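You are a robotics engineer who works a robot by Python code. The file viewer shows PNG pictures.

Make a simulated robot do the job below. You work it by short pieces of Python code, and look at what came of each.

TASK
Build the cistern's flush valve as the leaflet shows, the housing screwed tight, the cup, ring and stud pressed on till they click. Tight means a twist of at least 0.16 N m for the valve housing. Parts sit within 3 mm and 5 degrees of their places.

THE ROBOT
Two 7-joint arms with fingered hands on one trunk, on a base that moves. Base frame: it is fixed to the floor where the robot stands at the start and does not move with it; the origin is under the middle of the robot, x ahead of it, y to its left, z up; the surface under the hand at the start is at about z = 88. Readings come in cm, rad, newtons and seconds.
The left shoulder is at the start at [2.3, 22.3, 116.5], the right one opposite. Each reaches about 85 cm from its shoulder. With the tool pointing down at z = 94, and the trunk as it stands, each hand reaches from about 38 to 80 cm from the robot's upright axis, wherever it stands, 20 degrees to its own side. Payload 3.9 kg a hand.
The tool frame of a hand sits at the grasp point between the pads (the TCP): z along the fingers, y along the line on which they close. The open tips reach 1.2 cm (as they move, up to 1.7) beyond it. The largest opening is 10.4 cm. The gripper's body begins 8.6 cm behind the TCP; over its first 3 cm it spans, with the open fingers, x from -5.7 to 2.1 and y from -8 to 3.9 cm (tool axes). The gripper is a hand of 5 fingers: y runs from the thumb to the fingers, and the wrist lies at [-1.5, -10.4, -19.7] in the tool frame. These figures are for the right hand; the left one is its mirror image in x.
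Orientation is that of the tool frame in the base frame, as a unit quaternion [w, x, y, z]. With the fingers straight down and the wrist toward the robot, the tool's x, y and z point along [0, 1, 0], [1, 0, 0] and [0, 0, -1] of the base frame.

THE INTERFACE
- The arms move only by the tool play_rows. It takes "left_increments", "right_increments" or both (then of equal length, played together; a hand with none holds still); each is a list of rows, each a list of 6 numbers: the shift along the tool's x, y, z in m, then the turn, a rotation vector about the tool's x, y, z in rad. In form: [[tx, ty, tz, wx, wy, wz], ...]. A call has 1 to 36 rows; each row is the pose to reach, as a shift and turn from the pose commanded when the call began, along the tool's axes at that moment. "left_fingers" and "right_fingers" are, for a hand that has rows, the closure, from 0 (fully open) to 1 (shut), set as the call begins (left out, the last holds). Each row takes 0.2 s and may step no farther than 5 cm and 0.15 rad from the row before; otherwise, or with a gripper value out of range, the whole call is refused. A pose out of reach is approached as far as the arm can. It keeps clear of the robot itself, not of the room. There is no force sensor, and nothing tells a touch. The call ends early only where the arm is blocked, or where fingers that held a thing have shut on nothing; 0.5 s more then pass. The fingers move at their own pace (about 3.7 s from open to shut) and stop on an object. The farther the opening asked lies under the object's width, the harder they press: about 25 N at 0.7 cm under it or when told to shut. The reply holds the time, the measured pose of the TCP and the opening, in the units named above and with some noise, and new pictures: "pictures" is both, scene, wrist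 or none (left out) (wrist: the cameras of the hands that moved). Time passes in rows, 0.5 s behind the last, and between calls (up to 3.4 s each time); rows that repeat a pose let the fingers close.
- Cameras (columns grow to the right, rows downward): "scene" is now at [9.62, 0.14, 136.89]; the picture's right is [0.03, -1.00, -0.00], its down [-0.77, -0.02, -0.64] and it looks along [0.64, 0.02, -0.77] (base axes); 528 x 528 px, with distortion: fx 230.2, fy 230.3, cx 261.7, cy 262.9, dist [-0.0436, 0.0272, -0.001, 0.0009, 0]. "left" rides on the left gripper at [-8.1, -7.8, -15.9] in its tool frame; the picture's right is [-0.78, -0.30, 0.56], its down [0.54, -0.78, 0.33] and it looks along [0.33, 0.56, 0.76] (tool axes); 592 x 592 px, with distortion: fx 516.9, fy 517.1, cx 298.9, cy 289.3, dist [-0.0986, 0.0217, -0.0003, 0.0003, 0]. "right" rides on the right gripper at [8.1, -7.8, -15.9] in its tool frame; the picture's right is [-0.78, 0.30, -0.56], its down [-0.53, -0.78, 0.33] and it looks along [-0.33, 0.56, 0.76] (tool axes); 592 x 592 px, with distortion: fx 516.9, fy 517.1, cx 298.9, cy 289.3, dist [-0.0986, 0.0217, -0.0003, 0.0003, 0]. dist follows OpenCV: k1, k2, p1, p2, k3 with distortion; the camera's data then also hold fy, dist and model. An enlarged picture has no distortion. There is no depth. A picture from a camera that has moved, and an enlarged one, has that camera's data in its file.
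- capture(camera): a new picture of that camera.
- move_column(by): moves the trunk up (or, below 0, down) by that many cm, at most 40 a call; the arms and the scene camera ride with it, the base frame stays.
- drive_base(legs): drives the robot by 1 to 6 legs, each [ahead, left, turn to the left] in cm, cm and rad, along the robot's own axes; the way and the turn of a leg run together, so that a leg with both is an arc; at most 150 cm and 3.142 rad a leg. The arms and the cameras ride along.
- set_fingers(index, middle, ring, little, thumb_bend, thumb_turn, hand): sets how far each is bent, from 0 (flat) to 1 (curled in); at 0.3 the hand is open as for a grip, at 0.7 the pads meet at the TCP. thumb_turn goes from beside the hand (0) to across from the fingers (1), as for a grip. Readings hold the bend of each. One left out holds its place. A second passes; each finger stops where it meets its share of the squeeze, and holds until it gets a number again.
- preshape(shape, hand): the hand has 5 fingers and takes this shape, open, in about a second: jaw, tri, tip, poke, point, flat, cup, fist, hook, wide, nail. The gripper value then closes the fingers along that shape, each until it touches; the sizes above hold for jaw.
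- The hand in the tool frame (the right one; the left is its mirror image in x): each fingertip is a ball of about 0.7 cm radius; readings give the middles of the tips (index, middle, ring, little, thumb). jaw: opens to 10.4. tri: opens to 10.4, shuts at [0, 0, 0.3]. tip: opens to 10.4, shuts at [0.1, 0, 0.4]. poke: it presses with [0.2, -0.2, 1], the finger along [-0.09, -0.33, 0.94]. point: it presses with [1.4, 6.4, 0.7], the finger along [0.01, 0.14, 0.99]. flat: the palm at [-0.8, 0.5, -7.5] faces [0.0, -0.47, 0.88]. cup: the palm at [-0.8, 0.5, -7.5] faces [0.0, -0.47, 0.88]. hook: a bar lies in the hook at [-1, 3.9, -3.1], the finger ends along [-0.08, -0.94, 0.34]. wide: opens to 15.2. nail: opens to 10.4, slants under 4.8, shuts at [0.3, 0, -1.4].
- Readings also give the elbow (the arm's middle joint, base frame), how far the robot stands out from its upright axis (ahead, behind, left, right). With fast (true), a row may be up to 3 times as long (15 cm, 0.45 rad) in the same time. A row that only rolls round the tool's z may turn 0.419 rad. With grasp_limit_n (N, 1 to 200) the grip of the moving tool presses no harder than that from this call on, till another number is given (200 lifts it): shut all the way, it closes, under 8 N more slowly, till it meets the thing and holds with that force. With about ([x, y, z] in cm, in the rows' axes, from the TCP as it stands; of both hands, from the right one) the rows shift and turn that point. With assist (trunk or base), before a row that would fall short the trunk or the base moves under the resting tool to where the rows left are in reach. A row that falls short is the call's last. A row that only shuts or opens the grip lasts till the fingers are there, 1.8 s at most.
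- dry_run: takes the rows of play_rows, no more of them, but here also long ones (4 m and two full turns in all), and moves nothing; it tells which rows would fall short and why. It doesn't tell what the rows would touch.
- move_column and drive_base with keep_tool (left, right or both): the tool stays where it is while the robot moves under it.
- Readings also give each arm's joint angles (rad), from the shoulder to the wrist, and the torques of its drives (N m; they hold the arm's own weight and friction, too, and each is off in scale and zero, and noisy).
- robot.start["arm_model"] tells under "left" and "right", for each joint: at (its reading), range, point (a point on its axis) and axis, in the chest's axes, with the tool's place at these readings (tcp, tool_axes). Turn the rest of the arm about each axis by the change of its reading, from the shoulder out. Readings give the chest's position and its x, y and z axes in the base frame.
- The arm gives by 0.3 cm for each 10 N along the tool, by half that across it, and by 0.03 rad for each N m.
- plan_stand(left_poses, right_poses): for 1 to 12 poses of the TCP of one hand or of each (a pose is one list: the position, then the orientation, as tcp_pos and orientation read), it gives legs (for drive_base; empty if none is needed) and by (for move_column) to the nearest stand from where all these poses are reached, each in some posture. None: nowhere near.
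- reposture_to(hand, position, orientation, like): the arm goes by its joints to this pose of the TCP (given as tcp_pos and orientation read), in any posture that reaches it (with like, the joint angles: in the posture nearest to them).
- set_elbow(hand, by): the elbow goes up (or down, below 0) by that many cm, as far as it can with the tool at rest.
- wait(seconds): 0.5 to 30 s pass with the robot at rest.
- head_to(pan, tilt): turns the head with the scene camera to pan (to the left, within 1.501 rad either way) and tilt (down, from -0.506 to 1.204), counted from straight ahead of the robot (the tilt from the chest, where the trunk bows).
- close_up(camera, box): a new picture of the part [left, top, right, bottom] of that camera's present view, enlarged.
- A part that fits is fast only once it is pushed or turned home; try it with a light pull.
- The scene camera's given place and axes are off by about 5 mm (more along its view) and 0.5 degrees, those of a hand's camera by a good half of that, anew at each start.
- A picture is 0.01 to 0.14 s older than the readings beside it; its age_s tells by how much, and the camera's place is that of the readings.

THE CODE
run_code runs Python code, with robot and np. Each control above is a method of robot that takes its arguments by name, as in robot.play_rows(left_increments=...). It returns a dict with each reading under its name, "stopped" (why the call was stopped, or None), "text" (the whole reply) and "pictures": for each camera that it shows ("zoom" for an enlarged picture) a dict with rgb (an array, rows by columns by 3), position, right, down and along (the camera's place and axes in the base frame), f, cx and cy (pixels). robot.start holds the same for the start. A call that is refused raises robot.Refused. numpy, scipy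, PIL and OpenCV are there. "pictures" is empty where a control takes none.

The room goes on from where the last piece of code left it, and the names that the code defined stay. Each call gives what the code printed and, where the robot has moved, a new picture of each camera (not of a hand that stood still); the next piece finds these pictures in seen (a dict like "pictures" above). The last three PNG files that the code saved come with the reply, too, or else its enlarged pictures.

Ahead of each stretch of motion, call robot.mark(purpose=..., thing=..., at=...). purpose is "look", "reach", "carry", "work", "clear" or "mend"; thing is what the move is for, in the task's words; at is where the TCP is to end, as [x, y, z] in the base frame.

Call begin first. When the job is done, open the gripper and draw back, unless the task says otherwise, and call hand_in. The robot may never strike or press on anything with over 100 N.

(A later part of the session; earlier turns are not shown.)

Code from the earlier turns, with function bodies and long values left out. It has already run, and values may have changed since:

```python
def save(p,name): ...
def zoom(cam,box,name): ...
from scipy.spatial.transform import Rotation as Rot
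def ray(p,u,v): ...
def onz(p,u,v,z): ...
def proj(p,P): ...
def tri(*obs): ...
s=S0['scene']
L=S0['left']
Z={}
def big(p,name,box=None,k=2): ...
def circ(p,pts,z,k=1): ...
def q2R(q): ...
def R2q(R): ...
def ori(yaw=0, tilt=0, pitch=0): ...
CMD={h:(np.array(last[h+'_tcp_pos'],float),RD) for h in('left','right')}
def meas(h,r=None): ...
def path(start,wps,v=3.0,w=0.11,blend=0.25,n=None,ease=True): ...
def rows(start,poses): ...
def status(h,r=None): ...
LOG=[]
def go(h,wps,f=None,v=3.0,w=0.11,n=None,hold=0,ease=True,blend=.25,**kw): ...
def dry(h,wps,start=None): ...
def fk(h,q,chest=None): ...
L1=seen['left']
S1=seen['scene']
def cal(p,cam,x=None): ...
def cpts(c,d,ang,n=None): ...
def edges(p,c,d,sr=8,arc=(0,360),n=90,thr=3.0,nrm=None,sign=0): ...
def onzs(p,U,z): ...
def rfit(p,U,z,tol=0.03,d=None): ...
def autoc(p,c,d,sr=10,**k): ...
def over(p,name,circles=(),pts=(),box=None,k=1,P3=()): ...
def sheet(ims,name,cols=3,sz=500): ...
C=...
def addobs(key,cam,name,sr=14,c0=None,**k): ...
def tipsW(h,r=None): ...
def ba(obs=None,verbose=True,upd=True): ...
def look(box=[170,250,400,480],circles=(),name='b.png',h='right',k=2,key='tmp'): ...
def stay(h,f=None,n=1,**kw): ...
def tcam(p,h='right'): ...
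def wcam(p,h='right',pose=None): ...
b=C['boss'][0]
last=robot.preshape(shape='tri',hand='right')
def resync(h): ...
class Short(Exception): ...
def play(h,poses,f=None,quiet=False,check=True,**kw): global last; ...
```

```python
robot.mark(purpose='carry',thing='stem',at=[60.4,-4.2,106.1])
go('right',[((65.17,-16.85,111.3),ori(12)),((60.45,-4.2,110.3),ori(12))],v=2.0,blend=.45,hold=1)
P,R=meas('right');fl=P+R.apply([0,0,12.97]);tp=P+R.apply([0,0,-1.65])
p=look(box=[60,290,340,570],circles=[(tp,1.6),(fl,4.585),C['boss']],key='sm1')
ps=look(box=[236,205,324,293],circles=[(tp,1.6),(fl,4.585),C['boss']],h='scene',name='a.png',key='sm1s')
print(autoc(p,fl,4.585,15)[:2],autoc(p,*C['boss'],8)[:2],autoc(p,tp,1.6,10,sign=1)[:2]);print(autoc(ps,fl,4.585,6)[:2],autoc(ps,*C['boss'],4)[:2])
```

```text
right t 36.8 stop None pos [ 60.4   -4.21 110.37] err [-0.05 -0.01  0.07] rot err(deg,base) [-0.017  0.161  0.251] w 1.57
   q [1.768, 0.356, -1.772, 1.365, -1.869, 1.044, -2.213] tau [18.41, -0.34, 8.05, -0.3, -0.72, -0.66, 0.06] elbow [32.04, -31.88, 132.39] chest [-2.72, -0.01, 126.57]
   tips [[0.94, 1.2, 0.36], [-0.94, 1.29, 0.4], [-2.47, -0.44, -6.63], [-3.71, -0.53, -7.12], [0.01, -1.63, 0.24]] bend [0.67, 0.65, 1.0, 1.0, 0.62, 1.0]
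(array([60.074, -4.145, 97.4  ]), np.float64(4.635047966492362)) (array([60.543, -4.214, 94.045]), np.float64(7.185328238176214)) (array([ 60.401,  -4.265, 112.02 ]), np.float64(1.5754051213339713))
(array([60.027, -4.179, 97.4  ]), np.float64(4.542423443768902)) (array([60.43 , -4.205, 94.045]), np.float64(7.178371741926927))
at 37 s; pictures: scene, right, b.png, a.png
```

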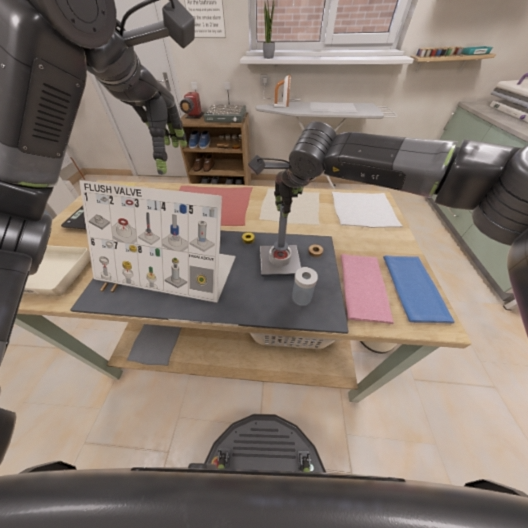

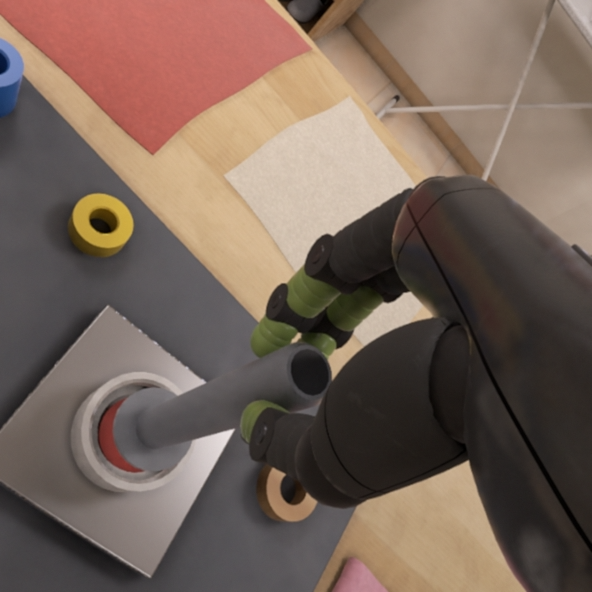

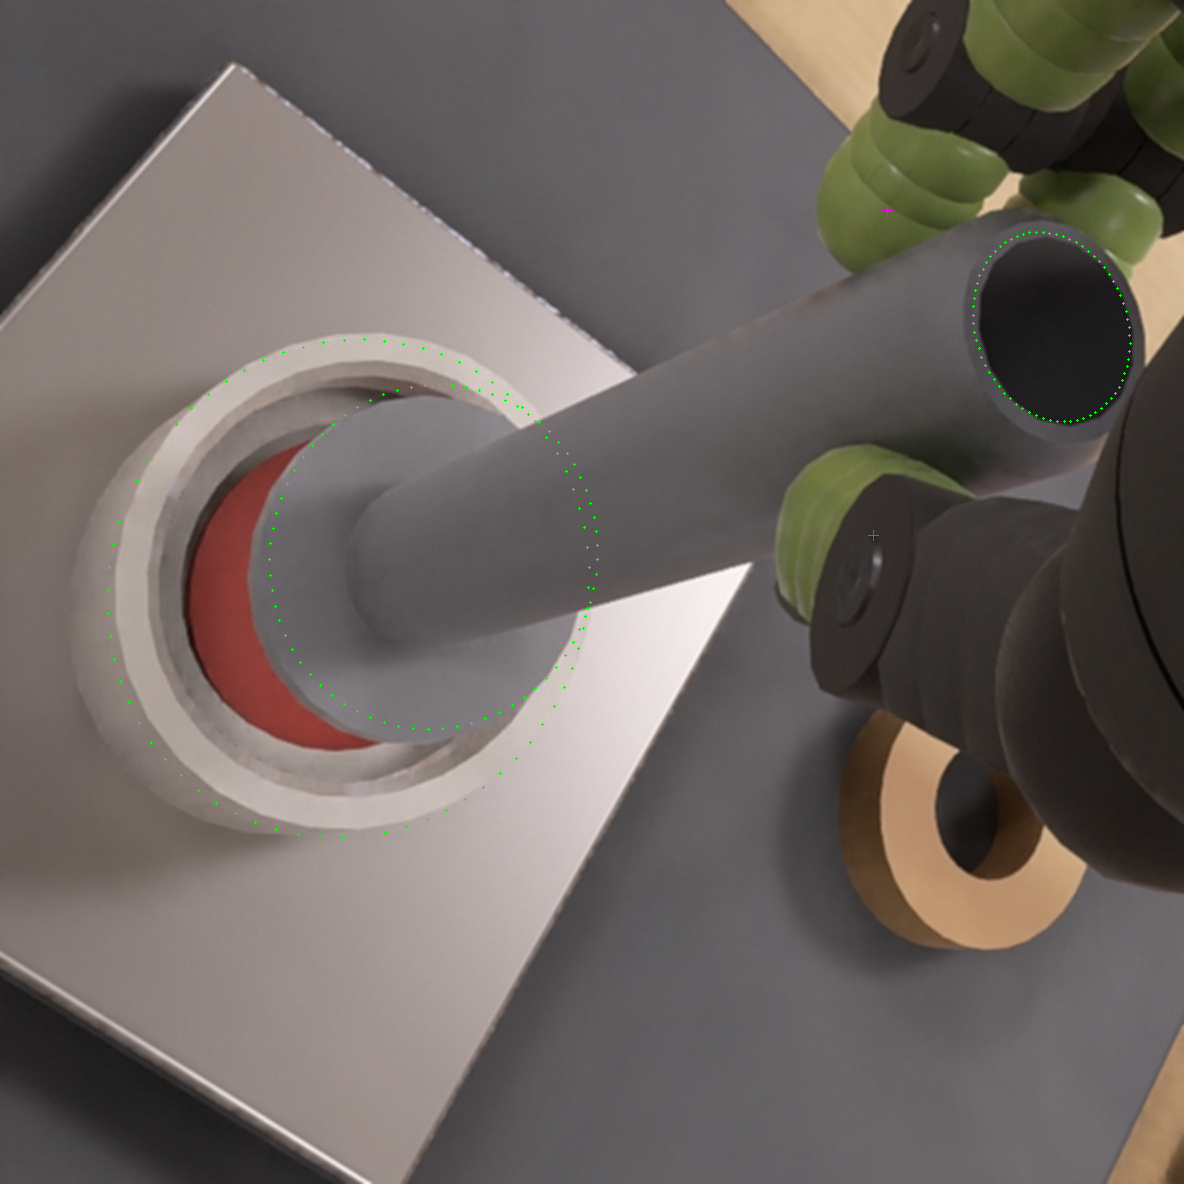

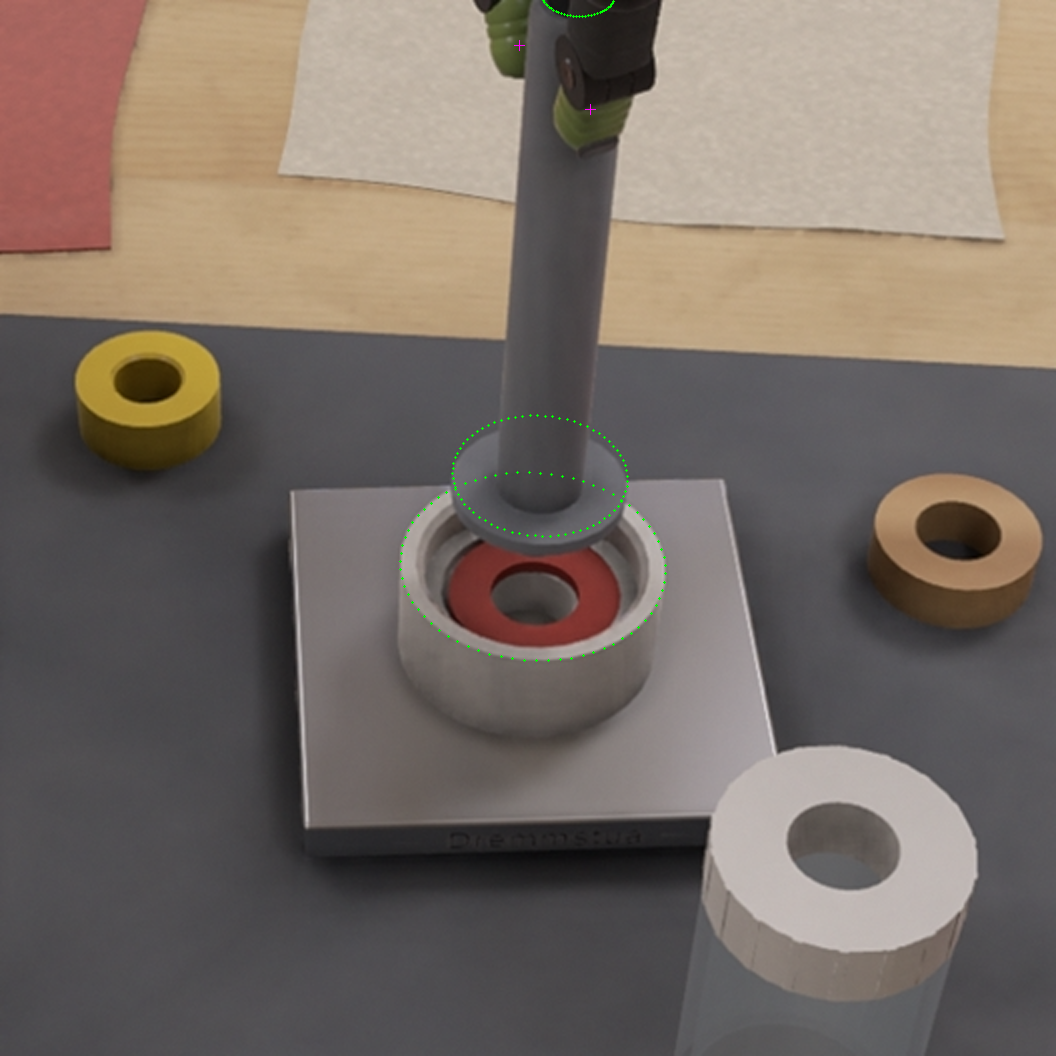

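```python
Rs=Rot.from_rotvec(np.radians([-0.35,-1.6,0]))*ori(12)
go('right',[((60.52,-4.19,107.8),Rs)],v=1.0,hold=1)
def chk():
    P,R=meas('right');fl=np.r_[C['boss'][0][:2],P[2]-12.97];tp=P+R.apply([0,0,-1.65])
    p=look(box=[60,290,340,570],circles=[(tp,1.6),(fl,4.585),C['boss']],key='sm1')
    ps=look(box=[236,205,324,293],circles=[(tp,1.6),(fl,4.585),C['boss']],h='scene',name='a.png',key='sm1s')
    print(autoc(p,fl,4.585,10)[:2],autoc(p,*C['boss'],8)[:2],autoc(p,tp,1.6,10,sign=1)[:2]);print(autoc(ps,fl,4.585,3)[:2],autoc(ps,*C['boss'],3)[:2])
chk()
```

```text
right t 38.2 stop None pos [ 60.6   -4.14 107.7 ] err [ 0.08  0.05 -0.1 ] rot err(deg,base) [-0.145  0.082  0.177] w 1.57
   q [1.733, 0.358, -1.801, 1.389, -1.95, 1.005, -2.154] tau [18.85, -1.31, 8.01, 0.31, -0.82, -0.43, 0.15] elbow [31.98, -31.86, 131.4] chest [-2.72, -0.02, 126.57]
   tips [[0.94, 1.2, 0.36], [-0.94, 1.29, 0.4], [-2.47, -0.44, -6.63], [-3.71, -0.53, -7.12], [0.01, -1.63, 0.24]] bend [0.67, 0.65, 1.0, 1.0, 0.62, 1.0]
(array([60.538, -4.356, 94.73 ]), np.float64(4.65504405827816)) (array([60.512, -4.27 , 94.045]), np.float64(7.145117145065636)) (array([ 60.498,  -4.366, 109.349]), np.float64(1.589602790001331))
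(array([60.582, -4.324, 94.73 ]), np.float64(4.594402976333732)) (array([60.427, -4.206, 94.045]), np.float64(7.181051294334524))
at 38 s; pictures: scene, right, b.png, a.png
```

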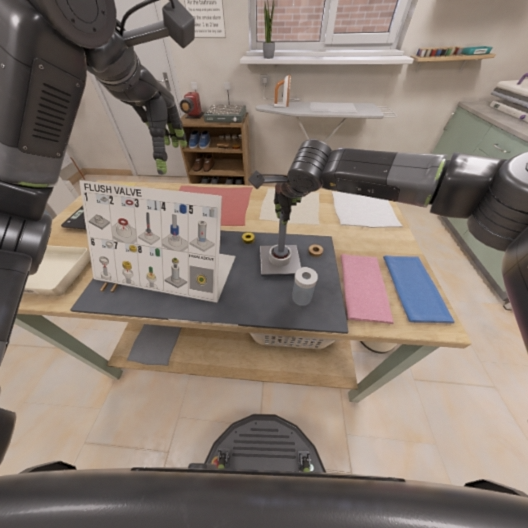

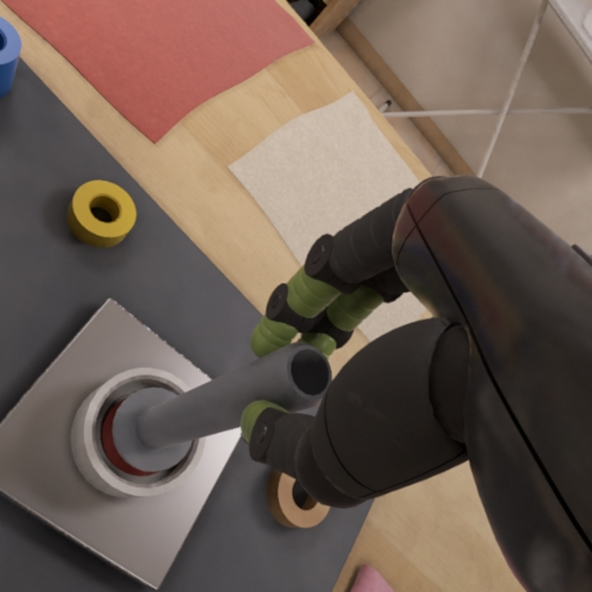

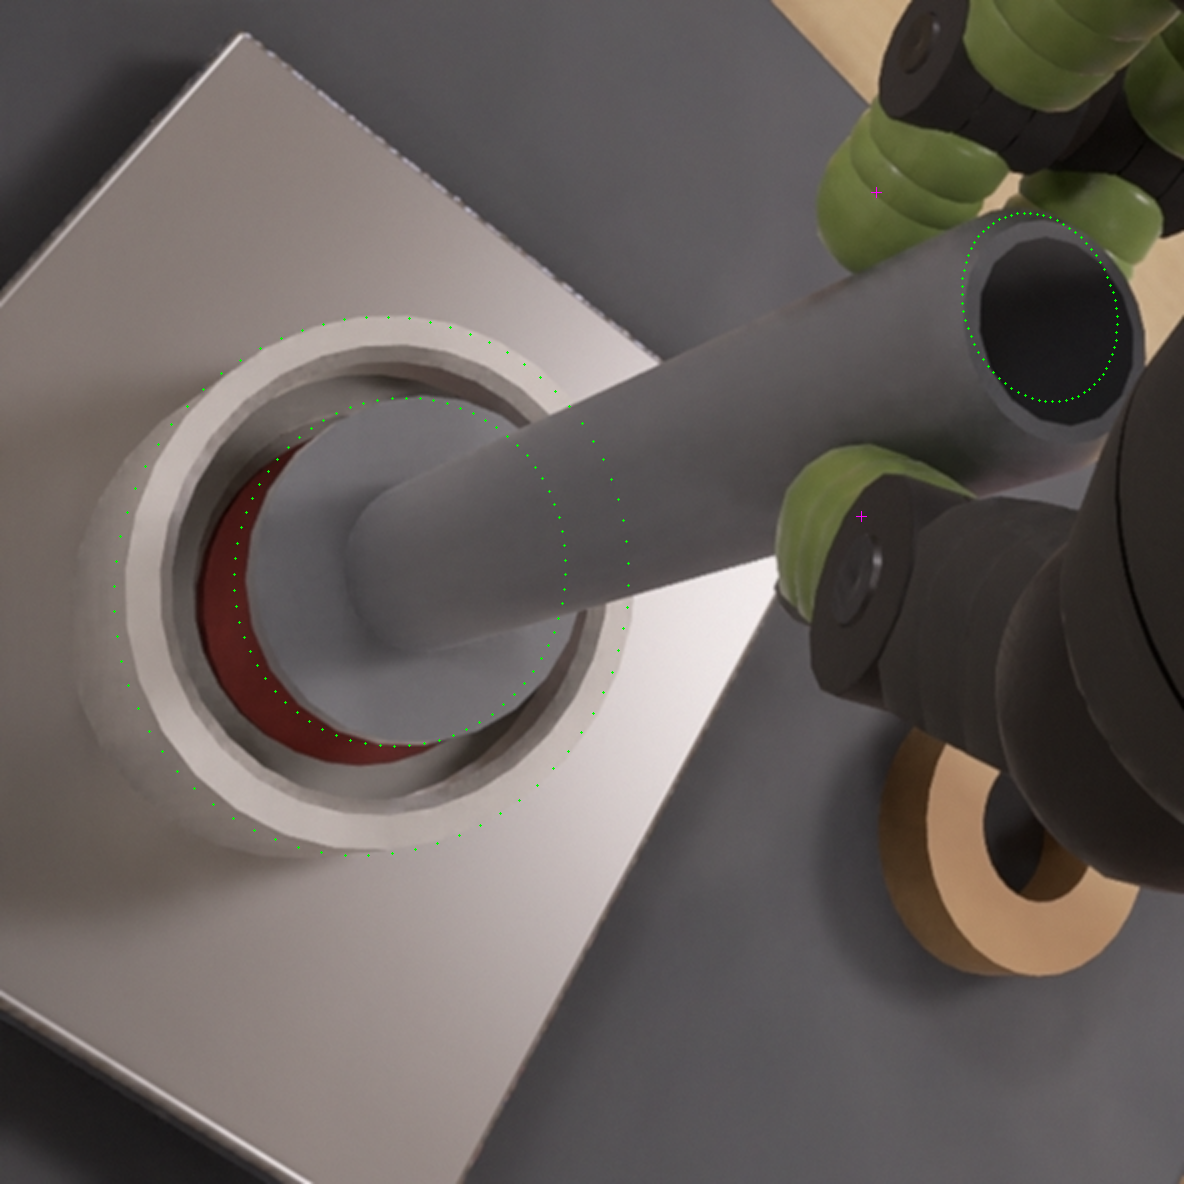

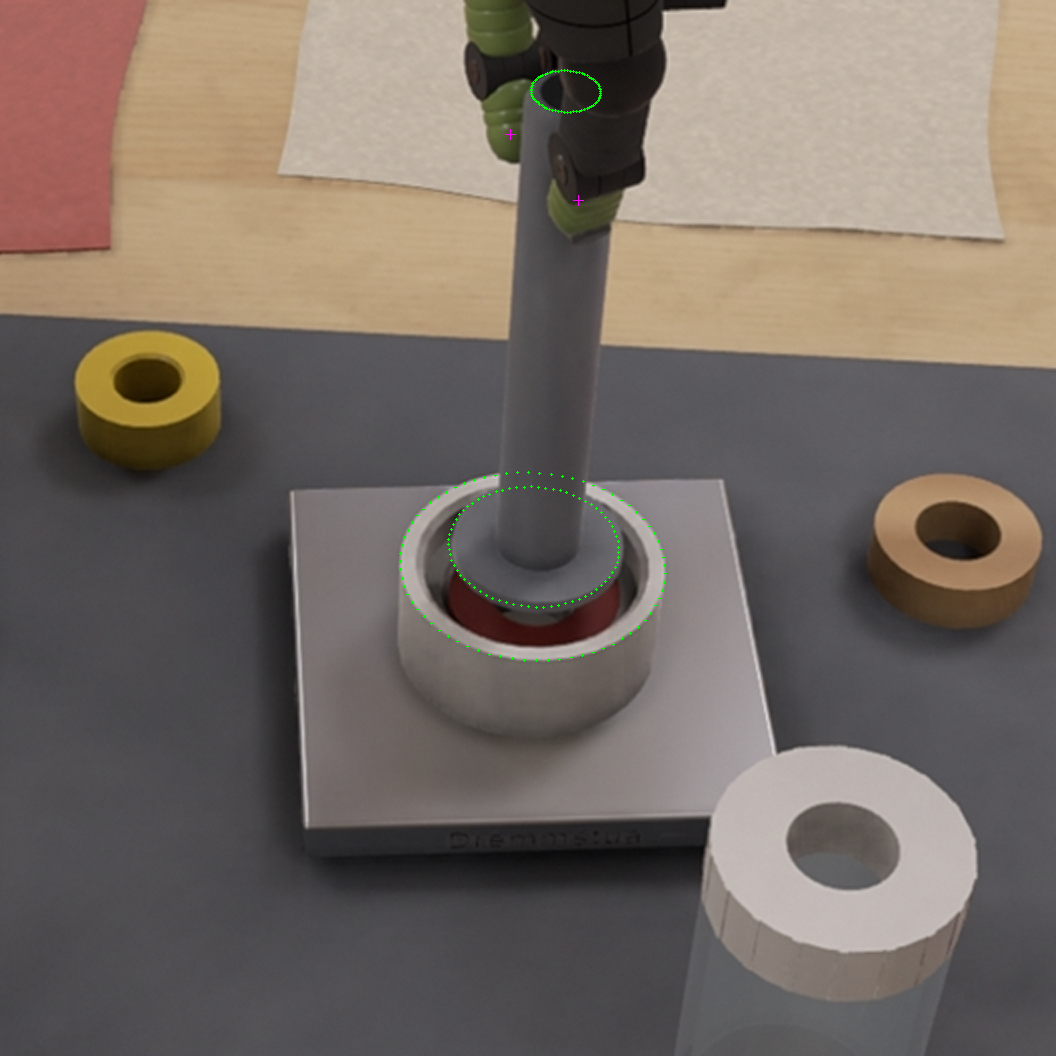

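```python
go('right',[((60.47,-4.13,107.5),Rs),((60.47,-4.13,106.1),Rs)],v=0.45)
chk()
```

```text
right t 39.5 stop None pos [ 60.48  -4.23 106.11] err [ 0.01 -0.1   0.01] rot err(deg,base) [-0.145  0.082  0.177] w 1.58
   q [1.709, 0.354, -1.813, 1.388, -1.977, 0.984, -2.136] tau [16.59, -0.5, 6.74, 0.51, -0.58, -0.33, 0.04] elbow [32.21, -31.89, 130.36] chest [-2.75, -0.01, 126.58]
   tips [[0.94, 1.2, 0.36], [-0.94, 1.29, 0.4], [-2.47, -0.44, -6.63], [-3.71, -0.53, -7.12], [0.01, -1.63, 0.24]] bend [0.67, 0.65, 1.0, 1.0, 0.62, 1.0]
(array([60.466, -4.312, 93.14 ]), np.float64(4.848113376341526)) (array([60.52 , -4.334, 94.045]), np.float64(7.164762221491178)) (array([ 60.569,  -4.43 , 107.759]), np.float64(1.6055883903026382))
(array([60.485, -4.217, 93.14 ]), np.float64(4.765655392049049)) (array([60.416, -4.21 , 94.045]), np.float64(7.180703482740036))
at 40 s; pictures: scene, right, b.png, a.png
```

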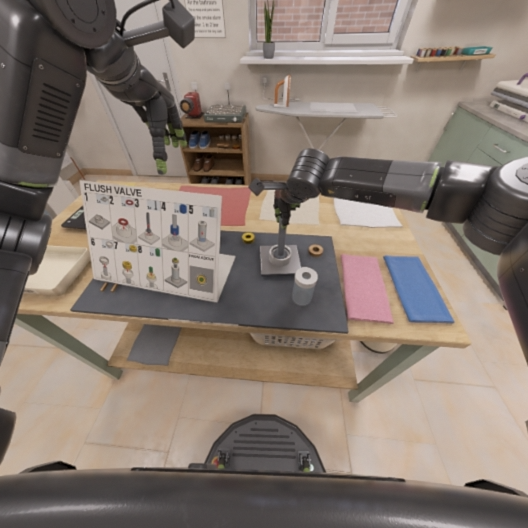

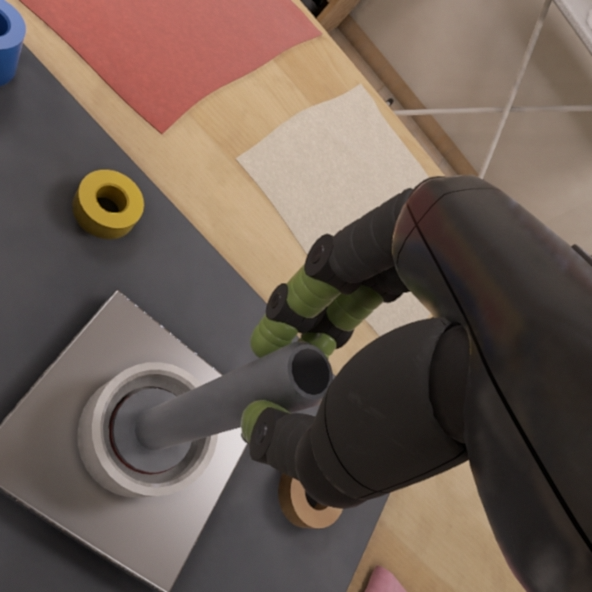

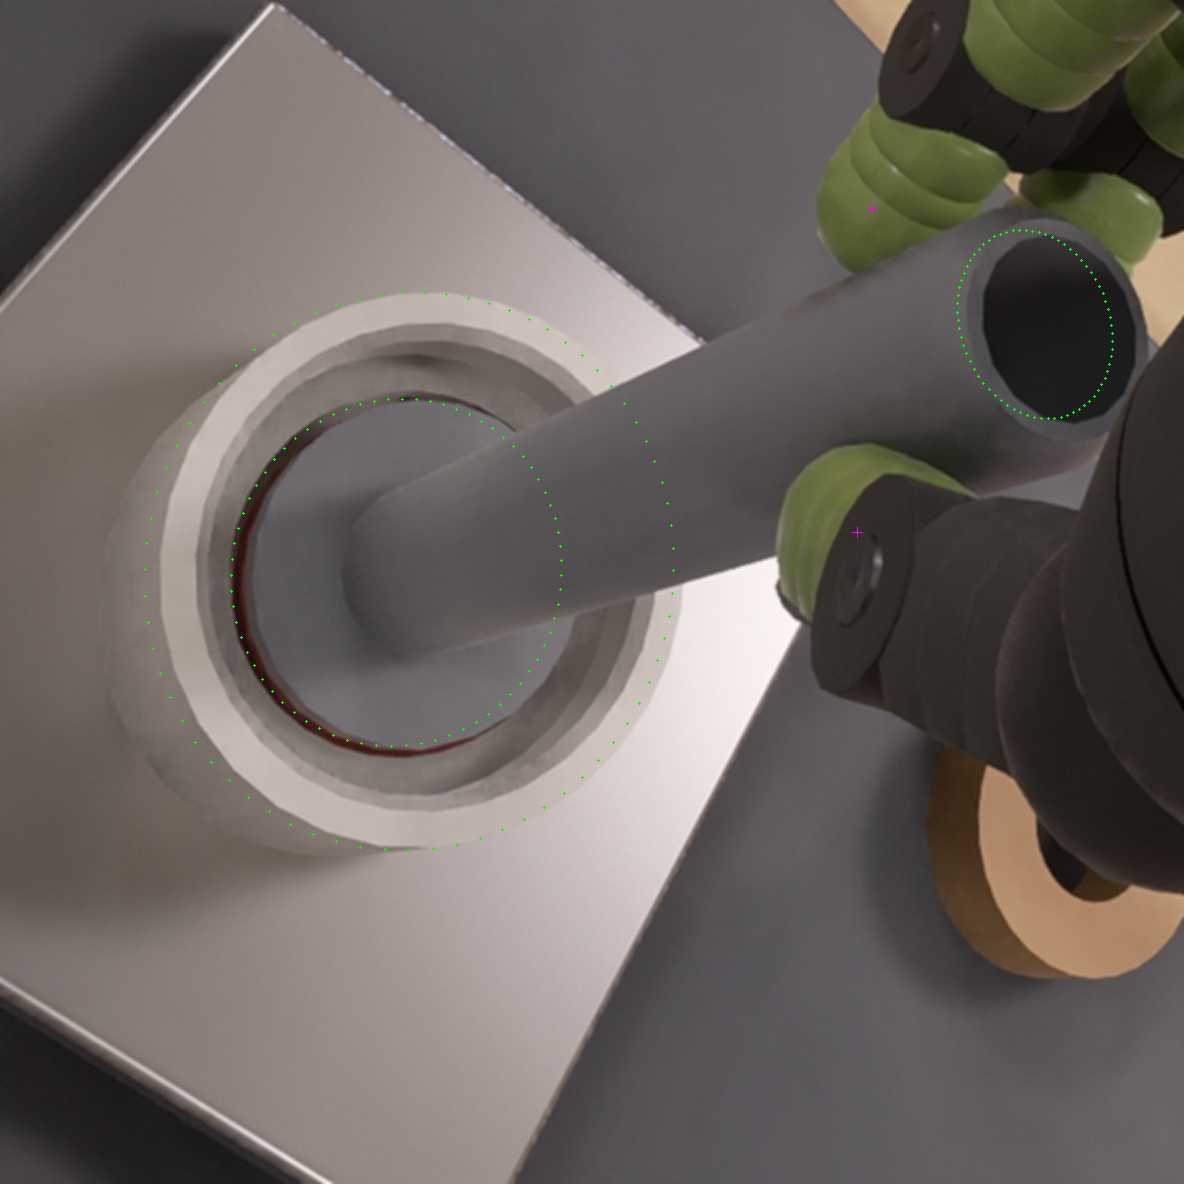

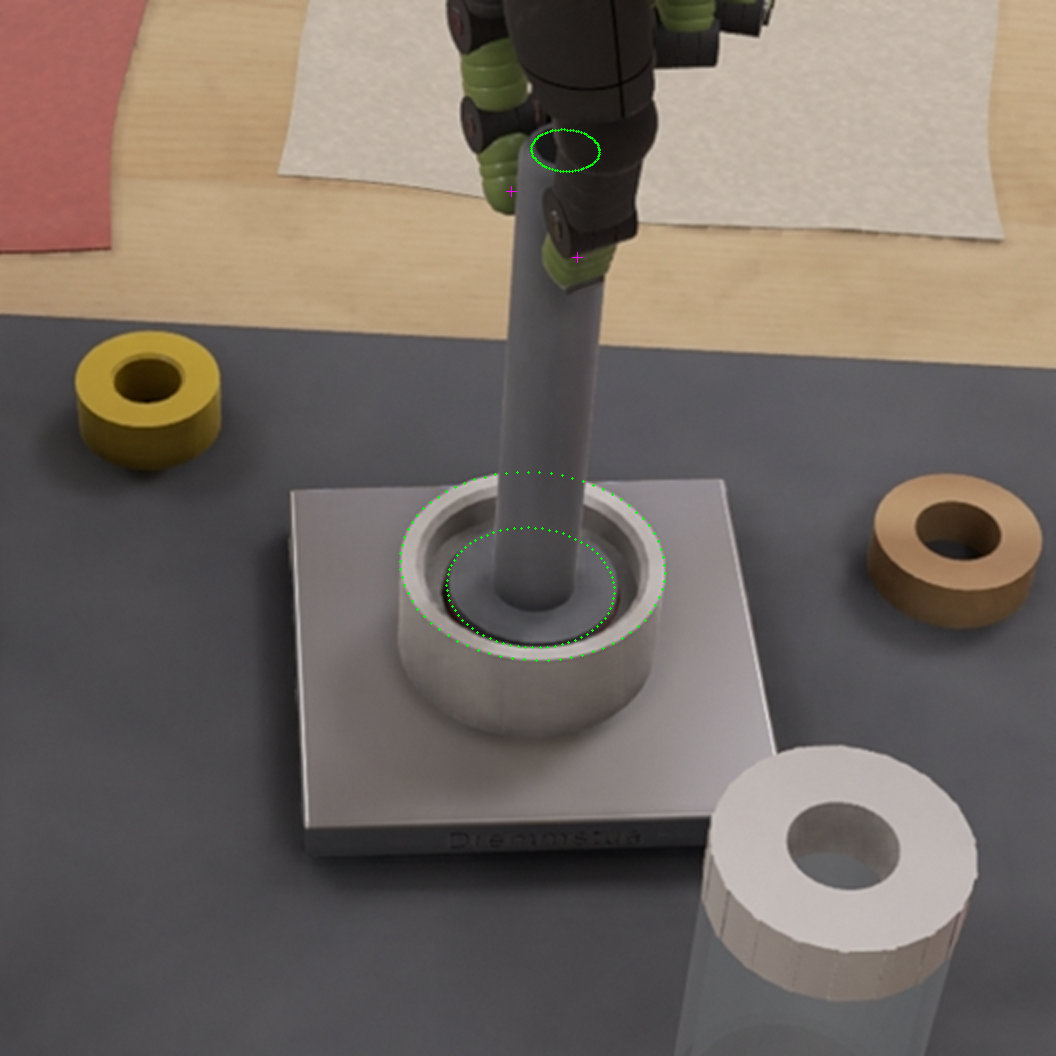

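```python
Z['rblue']=robot.close_up(camera='right',box=[0,0,100,100])['pictures']['zoom']
cs=cal(s,'scene');cS1=cal(S1,'scene');cL=cal(L,'left');cL1=cal(L1,'left')
TR=tri((cL,413,195),(cL1,476,273),(cS1,221,197),(cs,212,146));print('TR',TR)
TL=onz(cs,42,130,TR[0][2]);print('TL',TL,onz(cS1,81,181,TR[0][2]))
BR=onz(cs,210,277,89.4);BL=onz(cs,69,252,89.4);BK=onz(cs,231.5,227,89.6);print(BR,BL,BK)
print('mat',[onz(cs,*uv,89.3) for uv in [(41,286),(361,309),(340,206.5)]],onz(cal(Z['lcup'],'left'),300,262,89.3))
print('table',[onz(cs,*uv,88.8) for uv in [(300,157),(423,161),(504,324),(10,292),(55,172)]])
pb=cal(Z['lblue'],'left')
for z in (93.5,94,94.5):print('blue',circ(pb,[(174,305),(200,230),(300,181),(370,212),(394,275),(215,385)],z),circ(pb,[(216,300),(290,224),(349,280),(275,356)],z))
pc=cal(Z['lcup'],'left')
for z in (91.5,92.5,93.5):print('cup',circ(pc,[(192,352),(212,298),(255,257),(305,244),(345,253),(377,277)],z))
save(Z['rblue'],'a.png')
p=zoom('scene',[80,215,168,303],'b.png');big(p,'b.png',(50,150,528,450),3)
p=zoom('left',[130,492,230,592],'c.png');p=zoom('left',[200,492,300,592],'c.png')
```

```text
TR (array([ 58.653,  11.873, 115.358]), [0.08126825925818806, 0.11587569932183579, 0.177712899279186, 0.12074414370961506])
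TL [ 66.913  53.922 115.358] [ 66.233  53.031 115.358]
[43.708 14.455 89.4  ] [51.456 56.339 89.4  ] [62.445 10.987 89.6  ]
mat [array([39.951, 56.954, 89.3  ]), array([ 35.442, -21.739,  89.3  ]), array([ 73.709, -24.19 ,  89.3  ])] [77.907 37.994 89.3  ]
table [array([109.51 , -13.788,  88.8  ]), array([107.175, -66.404,  88.8  ]), array([ 32.611, -52.637,  88.8  ]), array([38.361, 63.94 , 88.8  ]), array([95.956, 88.303, 88.8  ])]
blue (array([72.736, 20.255, 93.5  ]), np.float64(4.549), 0.028) (array([72.716, 20.248, 93.5  ]), np.float64(2.746), 0.006)
blue (array([72.452, 20.158, 94.   ]), np.float64(4.504), 0.028) (array([72.432, 20.15 , 94.   ]), np.float64(2.719), 0.006)
blue (array([72.168, 20.06 , 94.5  ]), np.float64(4.46), 0.028) (array([72.148, 20.052, 94.5  ]), np.float64(2.692), 0.006)
cup (array([74.493, 38.006, 91.5  ]), np.float64(5.592), 0.054)
cup (array([73.914, 37.486, 92.5  ]), np.float64(5.488), 0.053)
cup (array([73.335, 36.966, 93.5  ]), np.float64(5.383), 0.052)
at 40 s; pictures: a.png, b.png, c.png
```

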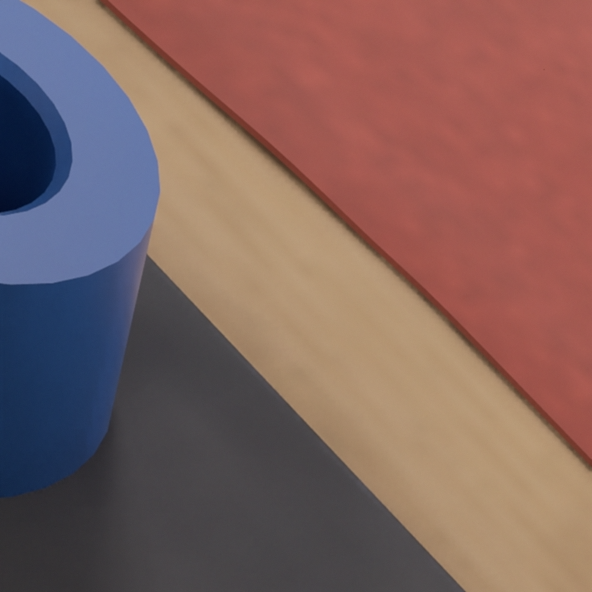

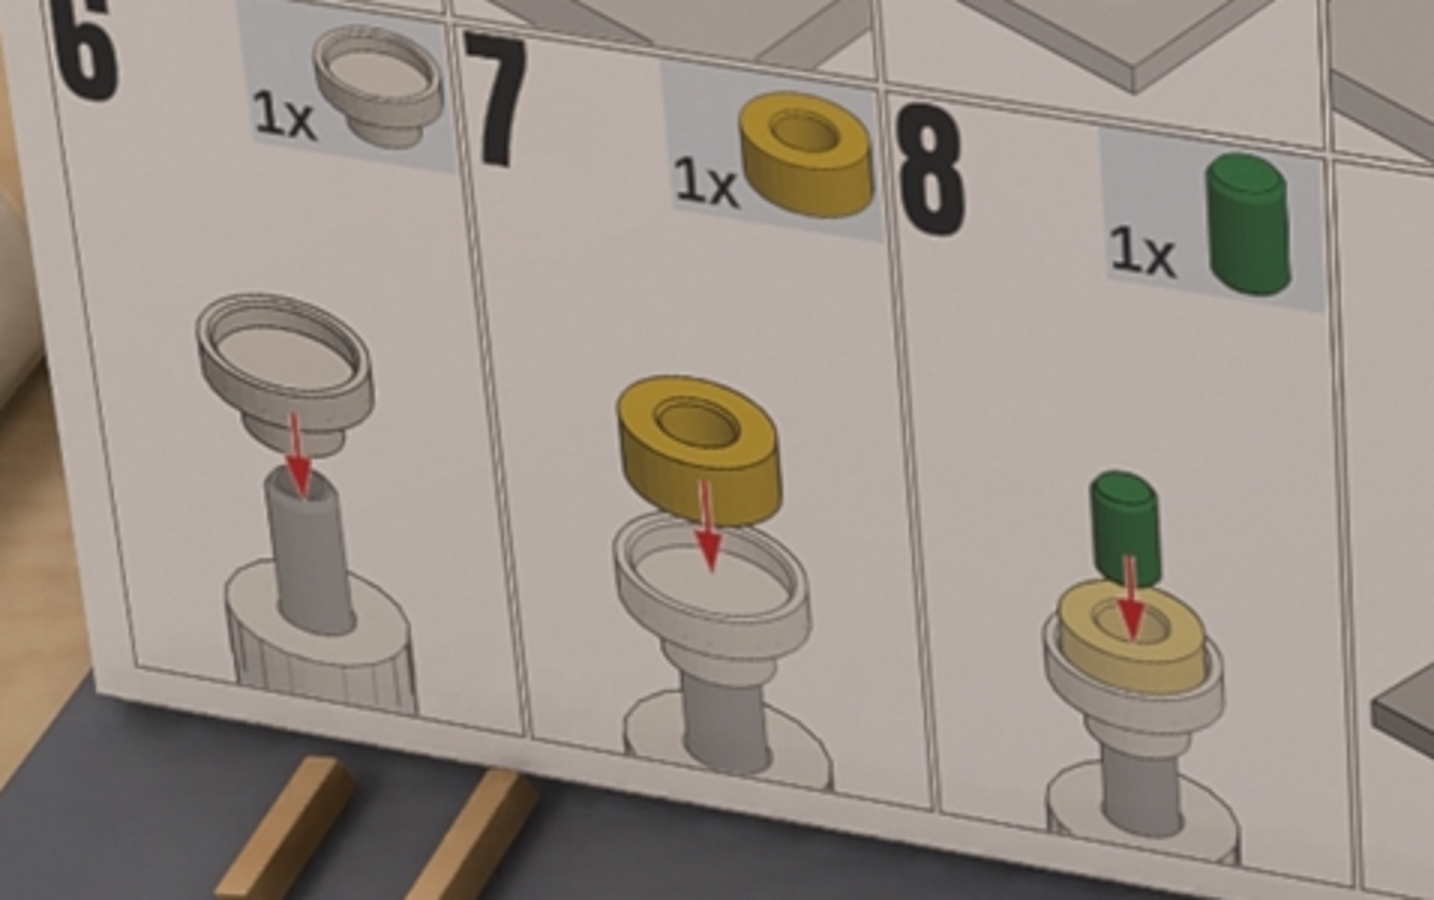

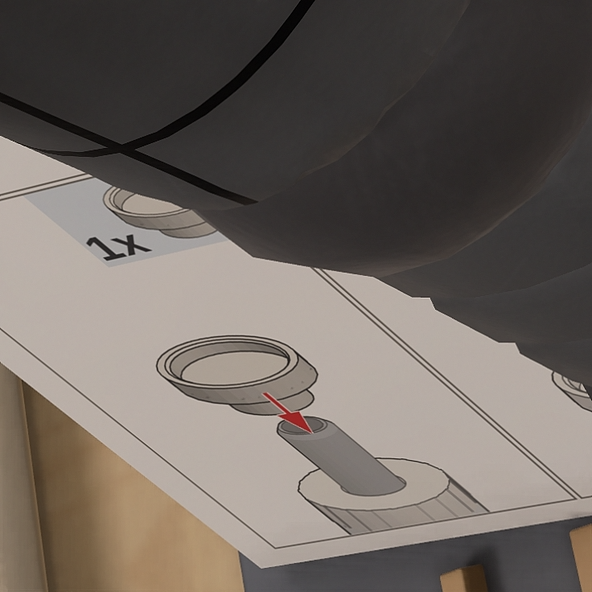

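```python
print('base front',tri((cs,263,402),(cS1,263,414)),'L',tri((cs,215,427),(cS1,220,438)))
for z in (20,28):print(z,[onz(cs,*uv,z) for uv in [(263,402),(235,410),(215,427),(197,463),(295,410),(315,432),(332,467)]])
print('feet',[onz(cs,*uv,0) for uv in [(110,365),(358,391)]],[onz(cS1,*uv,0) for uv in [(118,379),(351,404)]])
print('shelf corner',tri((cs,361,375),(cS1,353,391)),tri((cs,102,347),(cS1,111,364)))
for z in (10,15,20):print(z,[onz(cs,*uv,z) for uv in [(361,375),(102,347),(230,364)]])
print('basket',tri((cs,262,328),(cS1,262,348)),onz(cs,290,332,15))
p=zoom('scene',[90,290,400,528],'a.png');big(p,'a.png')
tg=[((72.3,20.1,92.5),ori(75)),((74,37.6,91.8),ori(80)),((74.5,52,91.5),ori(80))]
for k in (1,2,3):
    print(robot.plan_stand(right_poses=[list(p)+R2q(R) for p,R in tg[:k]]+[[60.4,-4.2,110]+R2q(ori(20))])['text'])
print(last['robot x, y, heading'],last['stands out'])
```

```text
base front (array([23.38 ,  0.612, 38.985]), [0.022202998270828007, 0.022202998270826925]) L (array([14.176, 14.407, 54.879]), [0.18614044076820754, 0.18614044076820896])
20 [array([26.042,  0.733, 20.   ]), array([22.66 , 12.841, 20.   ]), array([16.312, 20.641, 20.   ]), array([ 4.754, 25.883, 20.   ]), array([ 23.326, -13.218,  20.   ]), array([ 15.697, -20.966,  20.   ]), array([  5.021, -26.123,  20.   ])]
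28 [array([24.922,  0.691, 28.   ]), array([21.771, 11.969, 28.   ]), array([15.858, 19.235, 28.   ]), array([ 5.093, 24.117, 28.   ]), array([ 22.391, -12.303,  28.   ]), array([ 15.285, -19.52 ,  28.   ]), array([  5.341, -24.324,  28.   ])]
feet [array([44.534, 88.982,  0.   ]), array([ 35.008, -49.545,   0.   ])] [array([44.268, 88.322,  0.   ]), array([ 34.947, -48.307,   0.   ])]
shelf corner (array([ 29.419, -32.068,  54.184]), [0.3906630518902956, 0.3906630518902949]) (array([43.019, 74.541, 33.443]), [0.5766193134409048, 0.5766193134408915])
10 [array([ 40.571, -49.171,  10.   ]), array([51.275, 91.26 , 10.   ]), array([44.567, 18.565, 10.   ])]
15 [array([ 39.353, -47.225,  15.   ]), array([49.634, 87.663, 15.   ]), array([43.191, 17.837, 15.   ])]
20 [array([ 38.134, -45.28 ,  20.   ]), array([47.993, 84.066, 20.   ]), array([41.814, 17.11 , 20.   ])]
basket (array([30.811,  0.923, 88.397]), [0.017366707399672443, 0.017366707399671825]) [ 60.916 -13.382  15.   ]
legs: [[7.5, 7.5, 0.0], [0.0, 0.0, 0.524]]
by: -30.0
legs: [[15.0, 37.5, 0.0], [0.0, 0.0, 0.262]]
by: -20.0
legs: [[15.0, 37.5, 0.0], [0.0, 0.0, 0.524]]
by: -10.0
[0.03, -0.42, 0.002] [66.0, 30.9, 45.4, 39.2]
at 40 s; pictures: scene, a.png
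```

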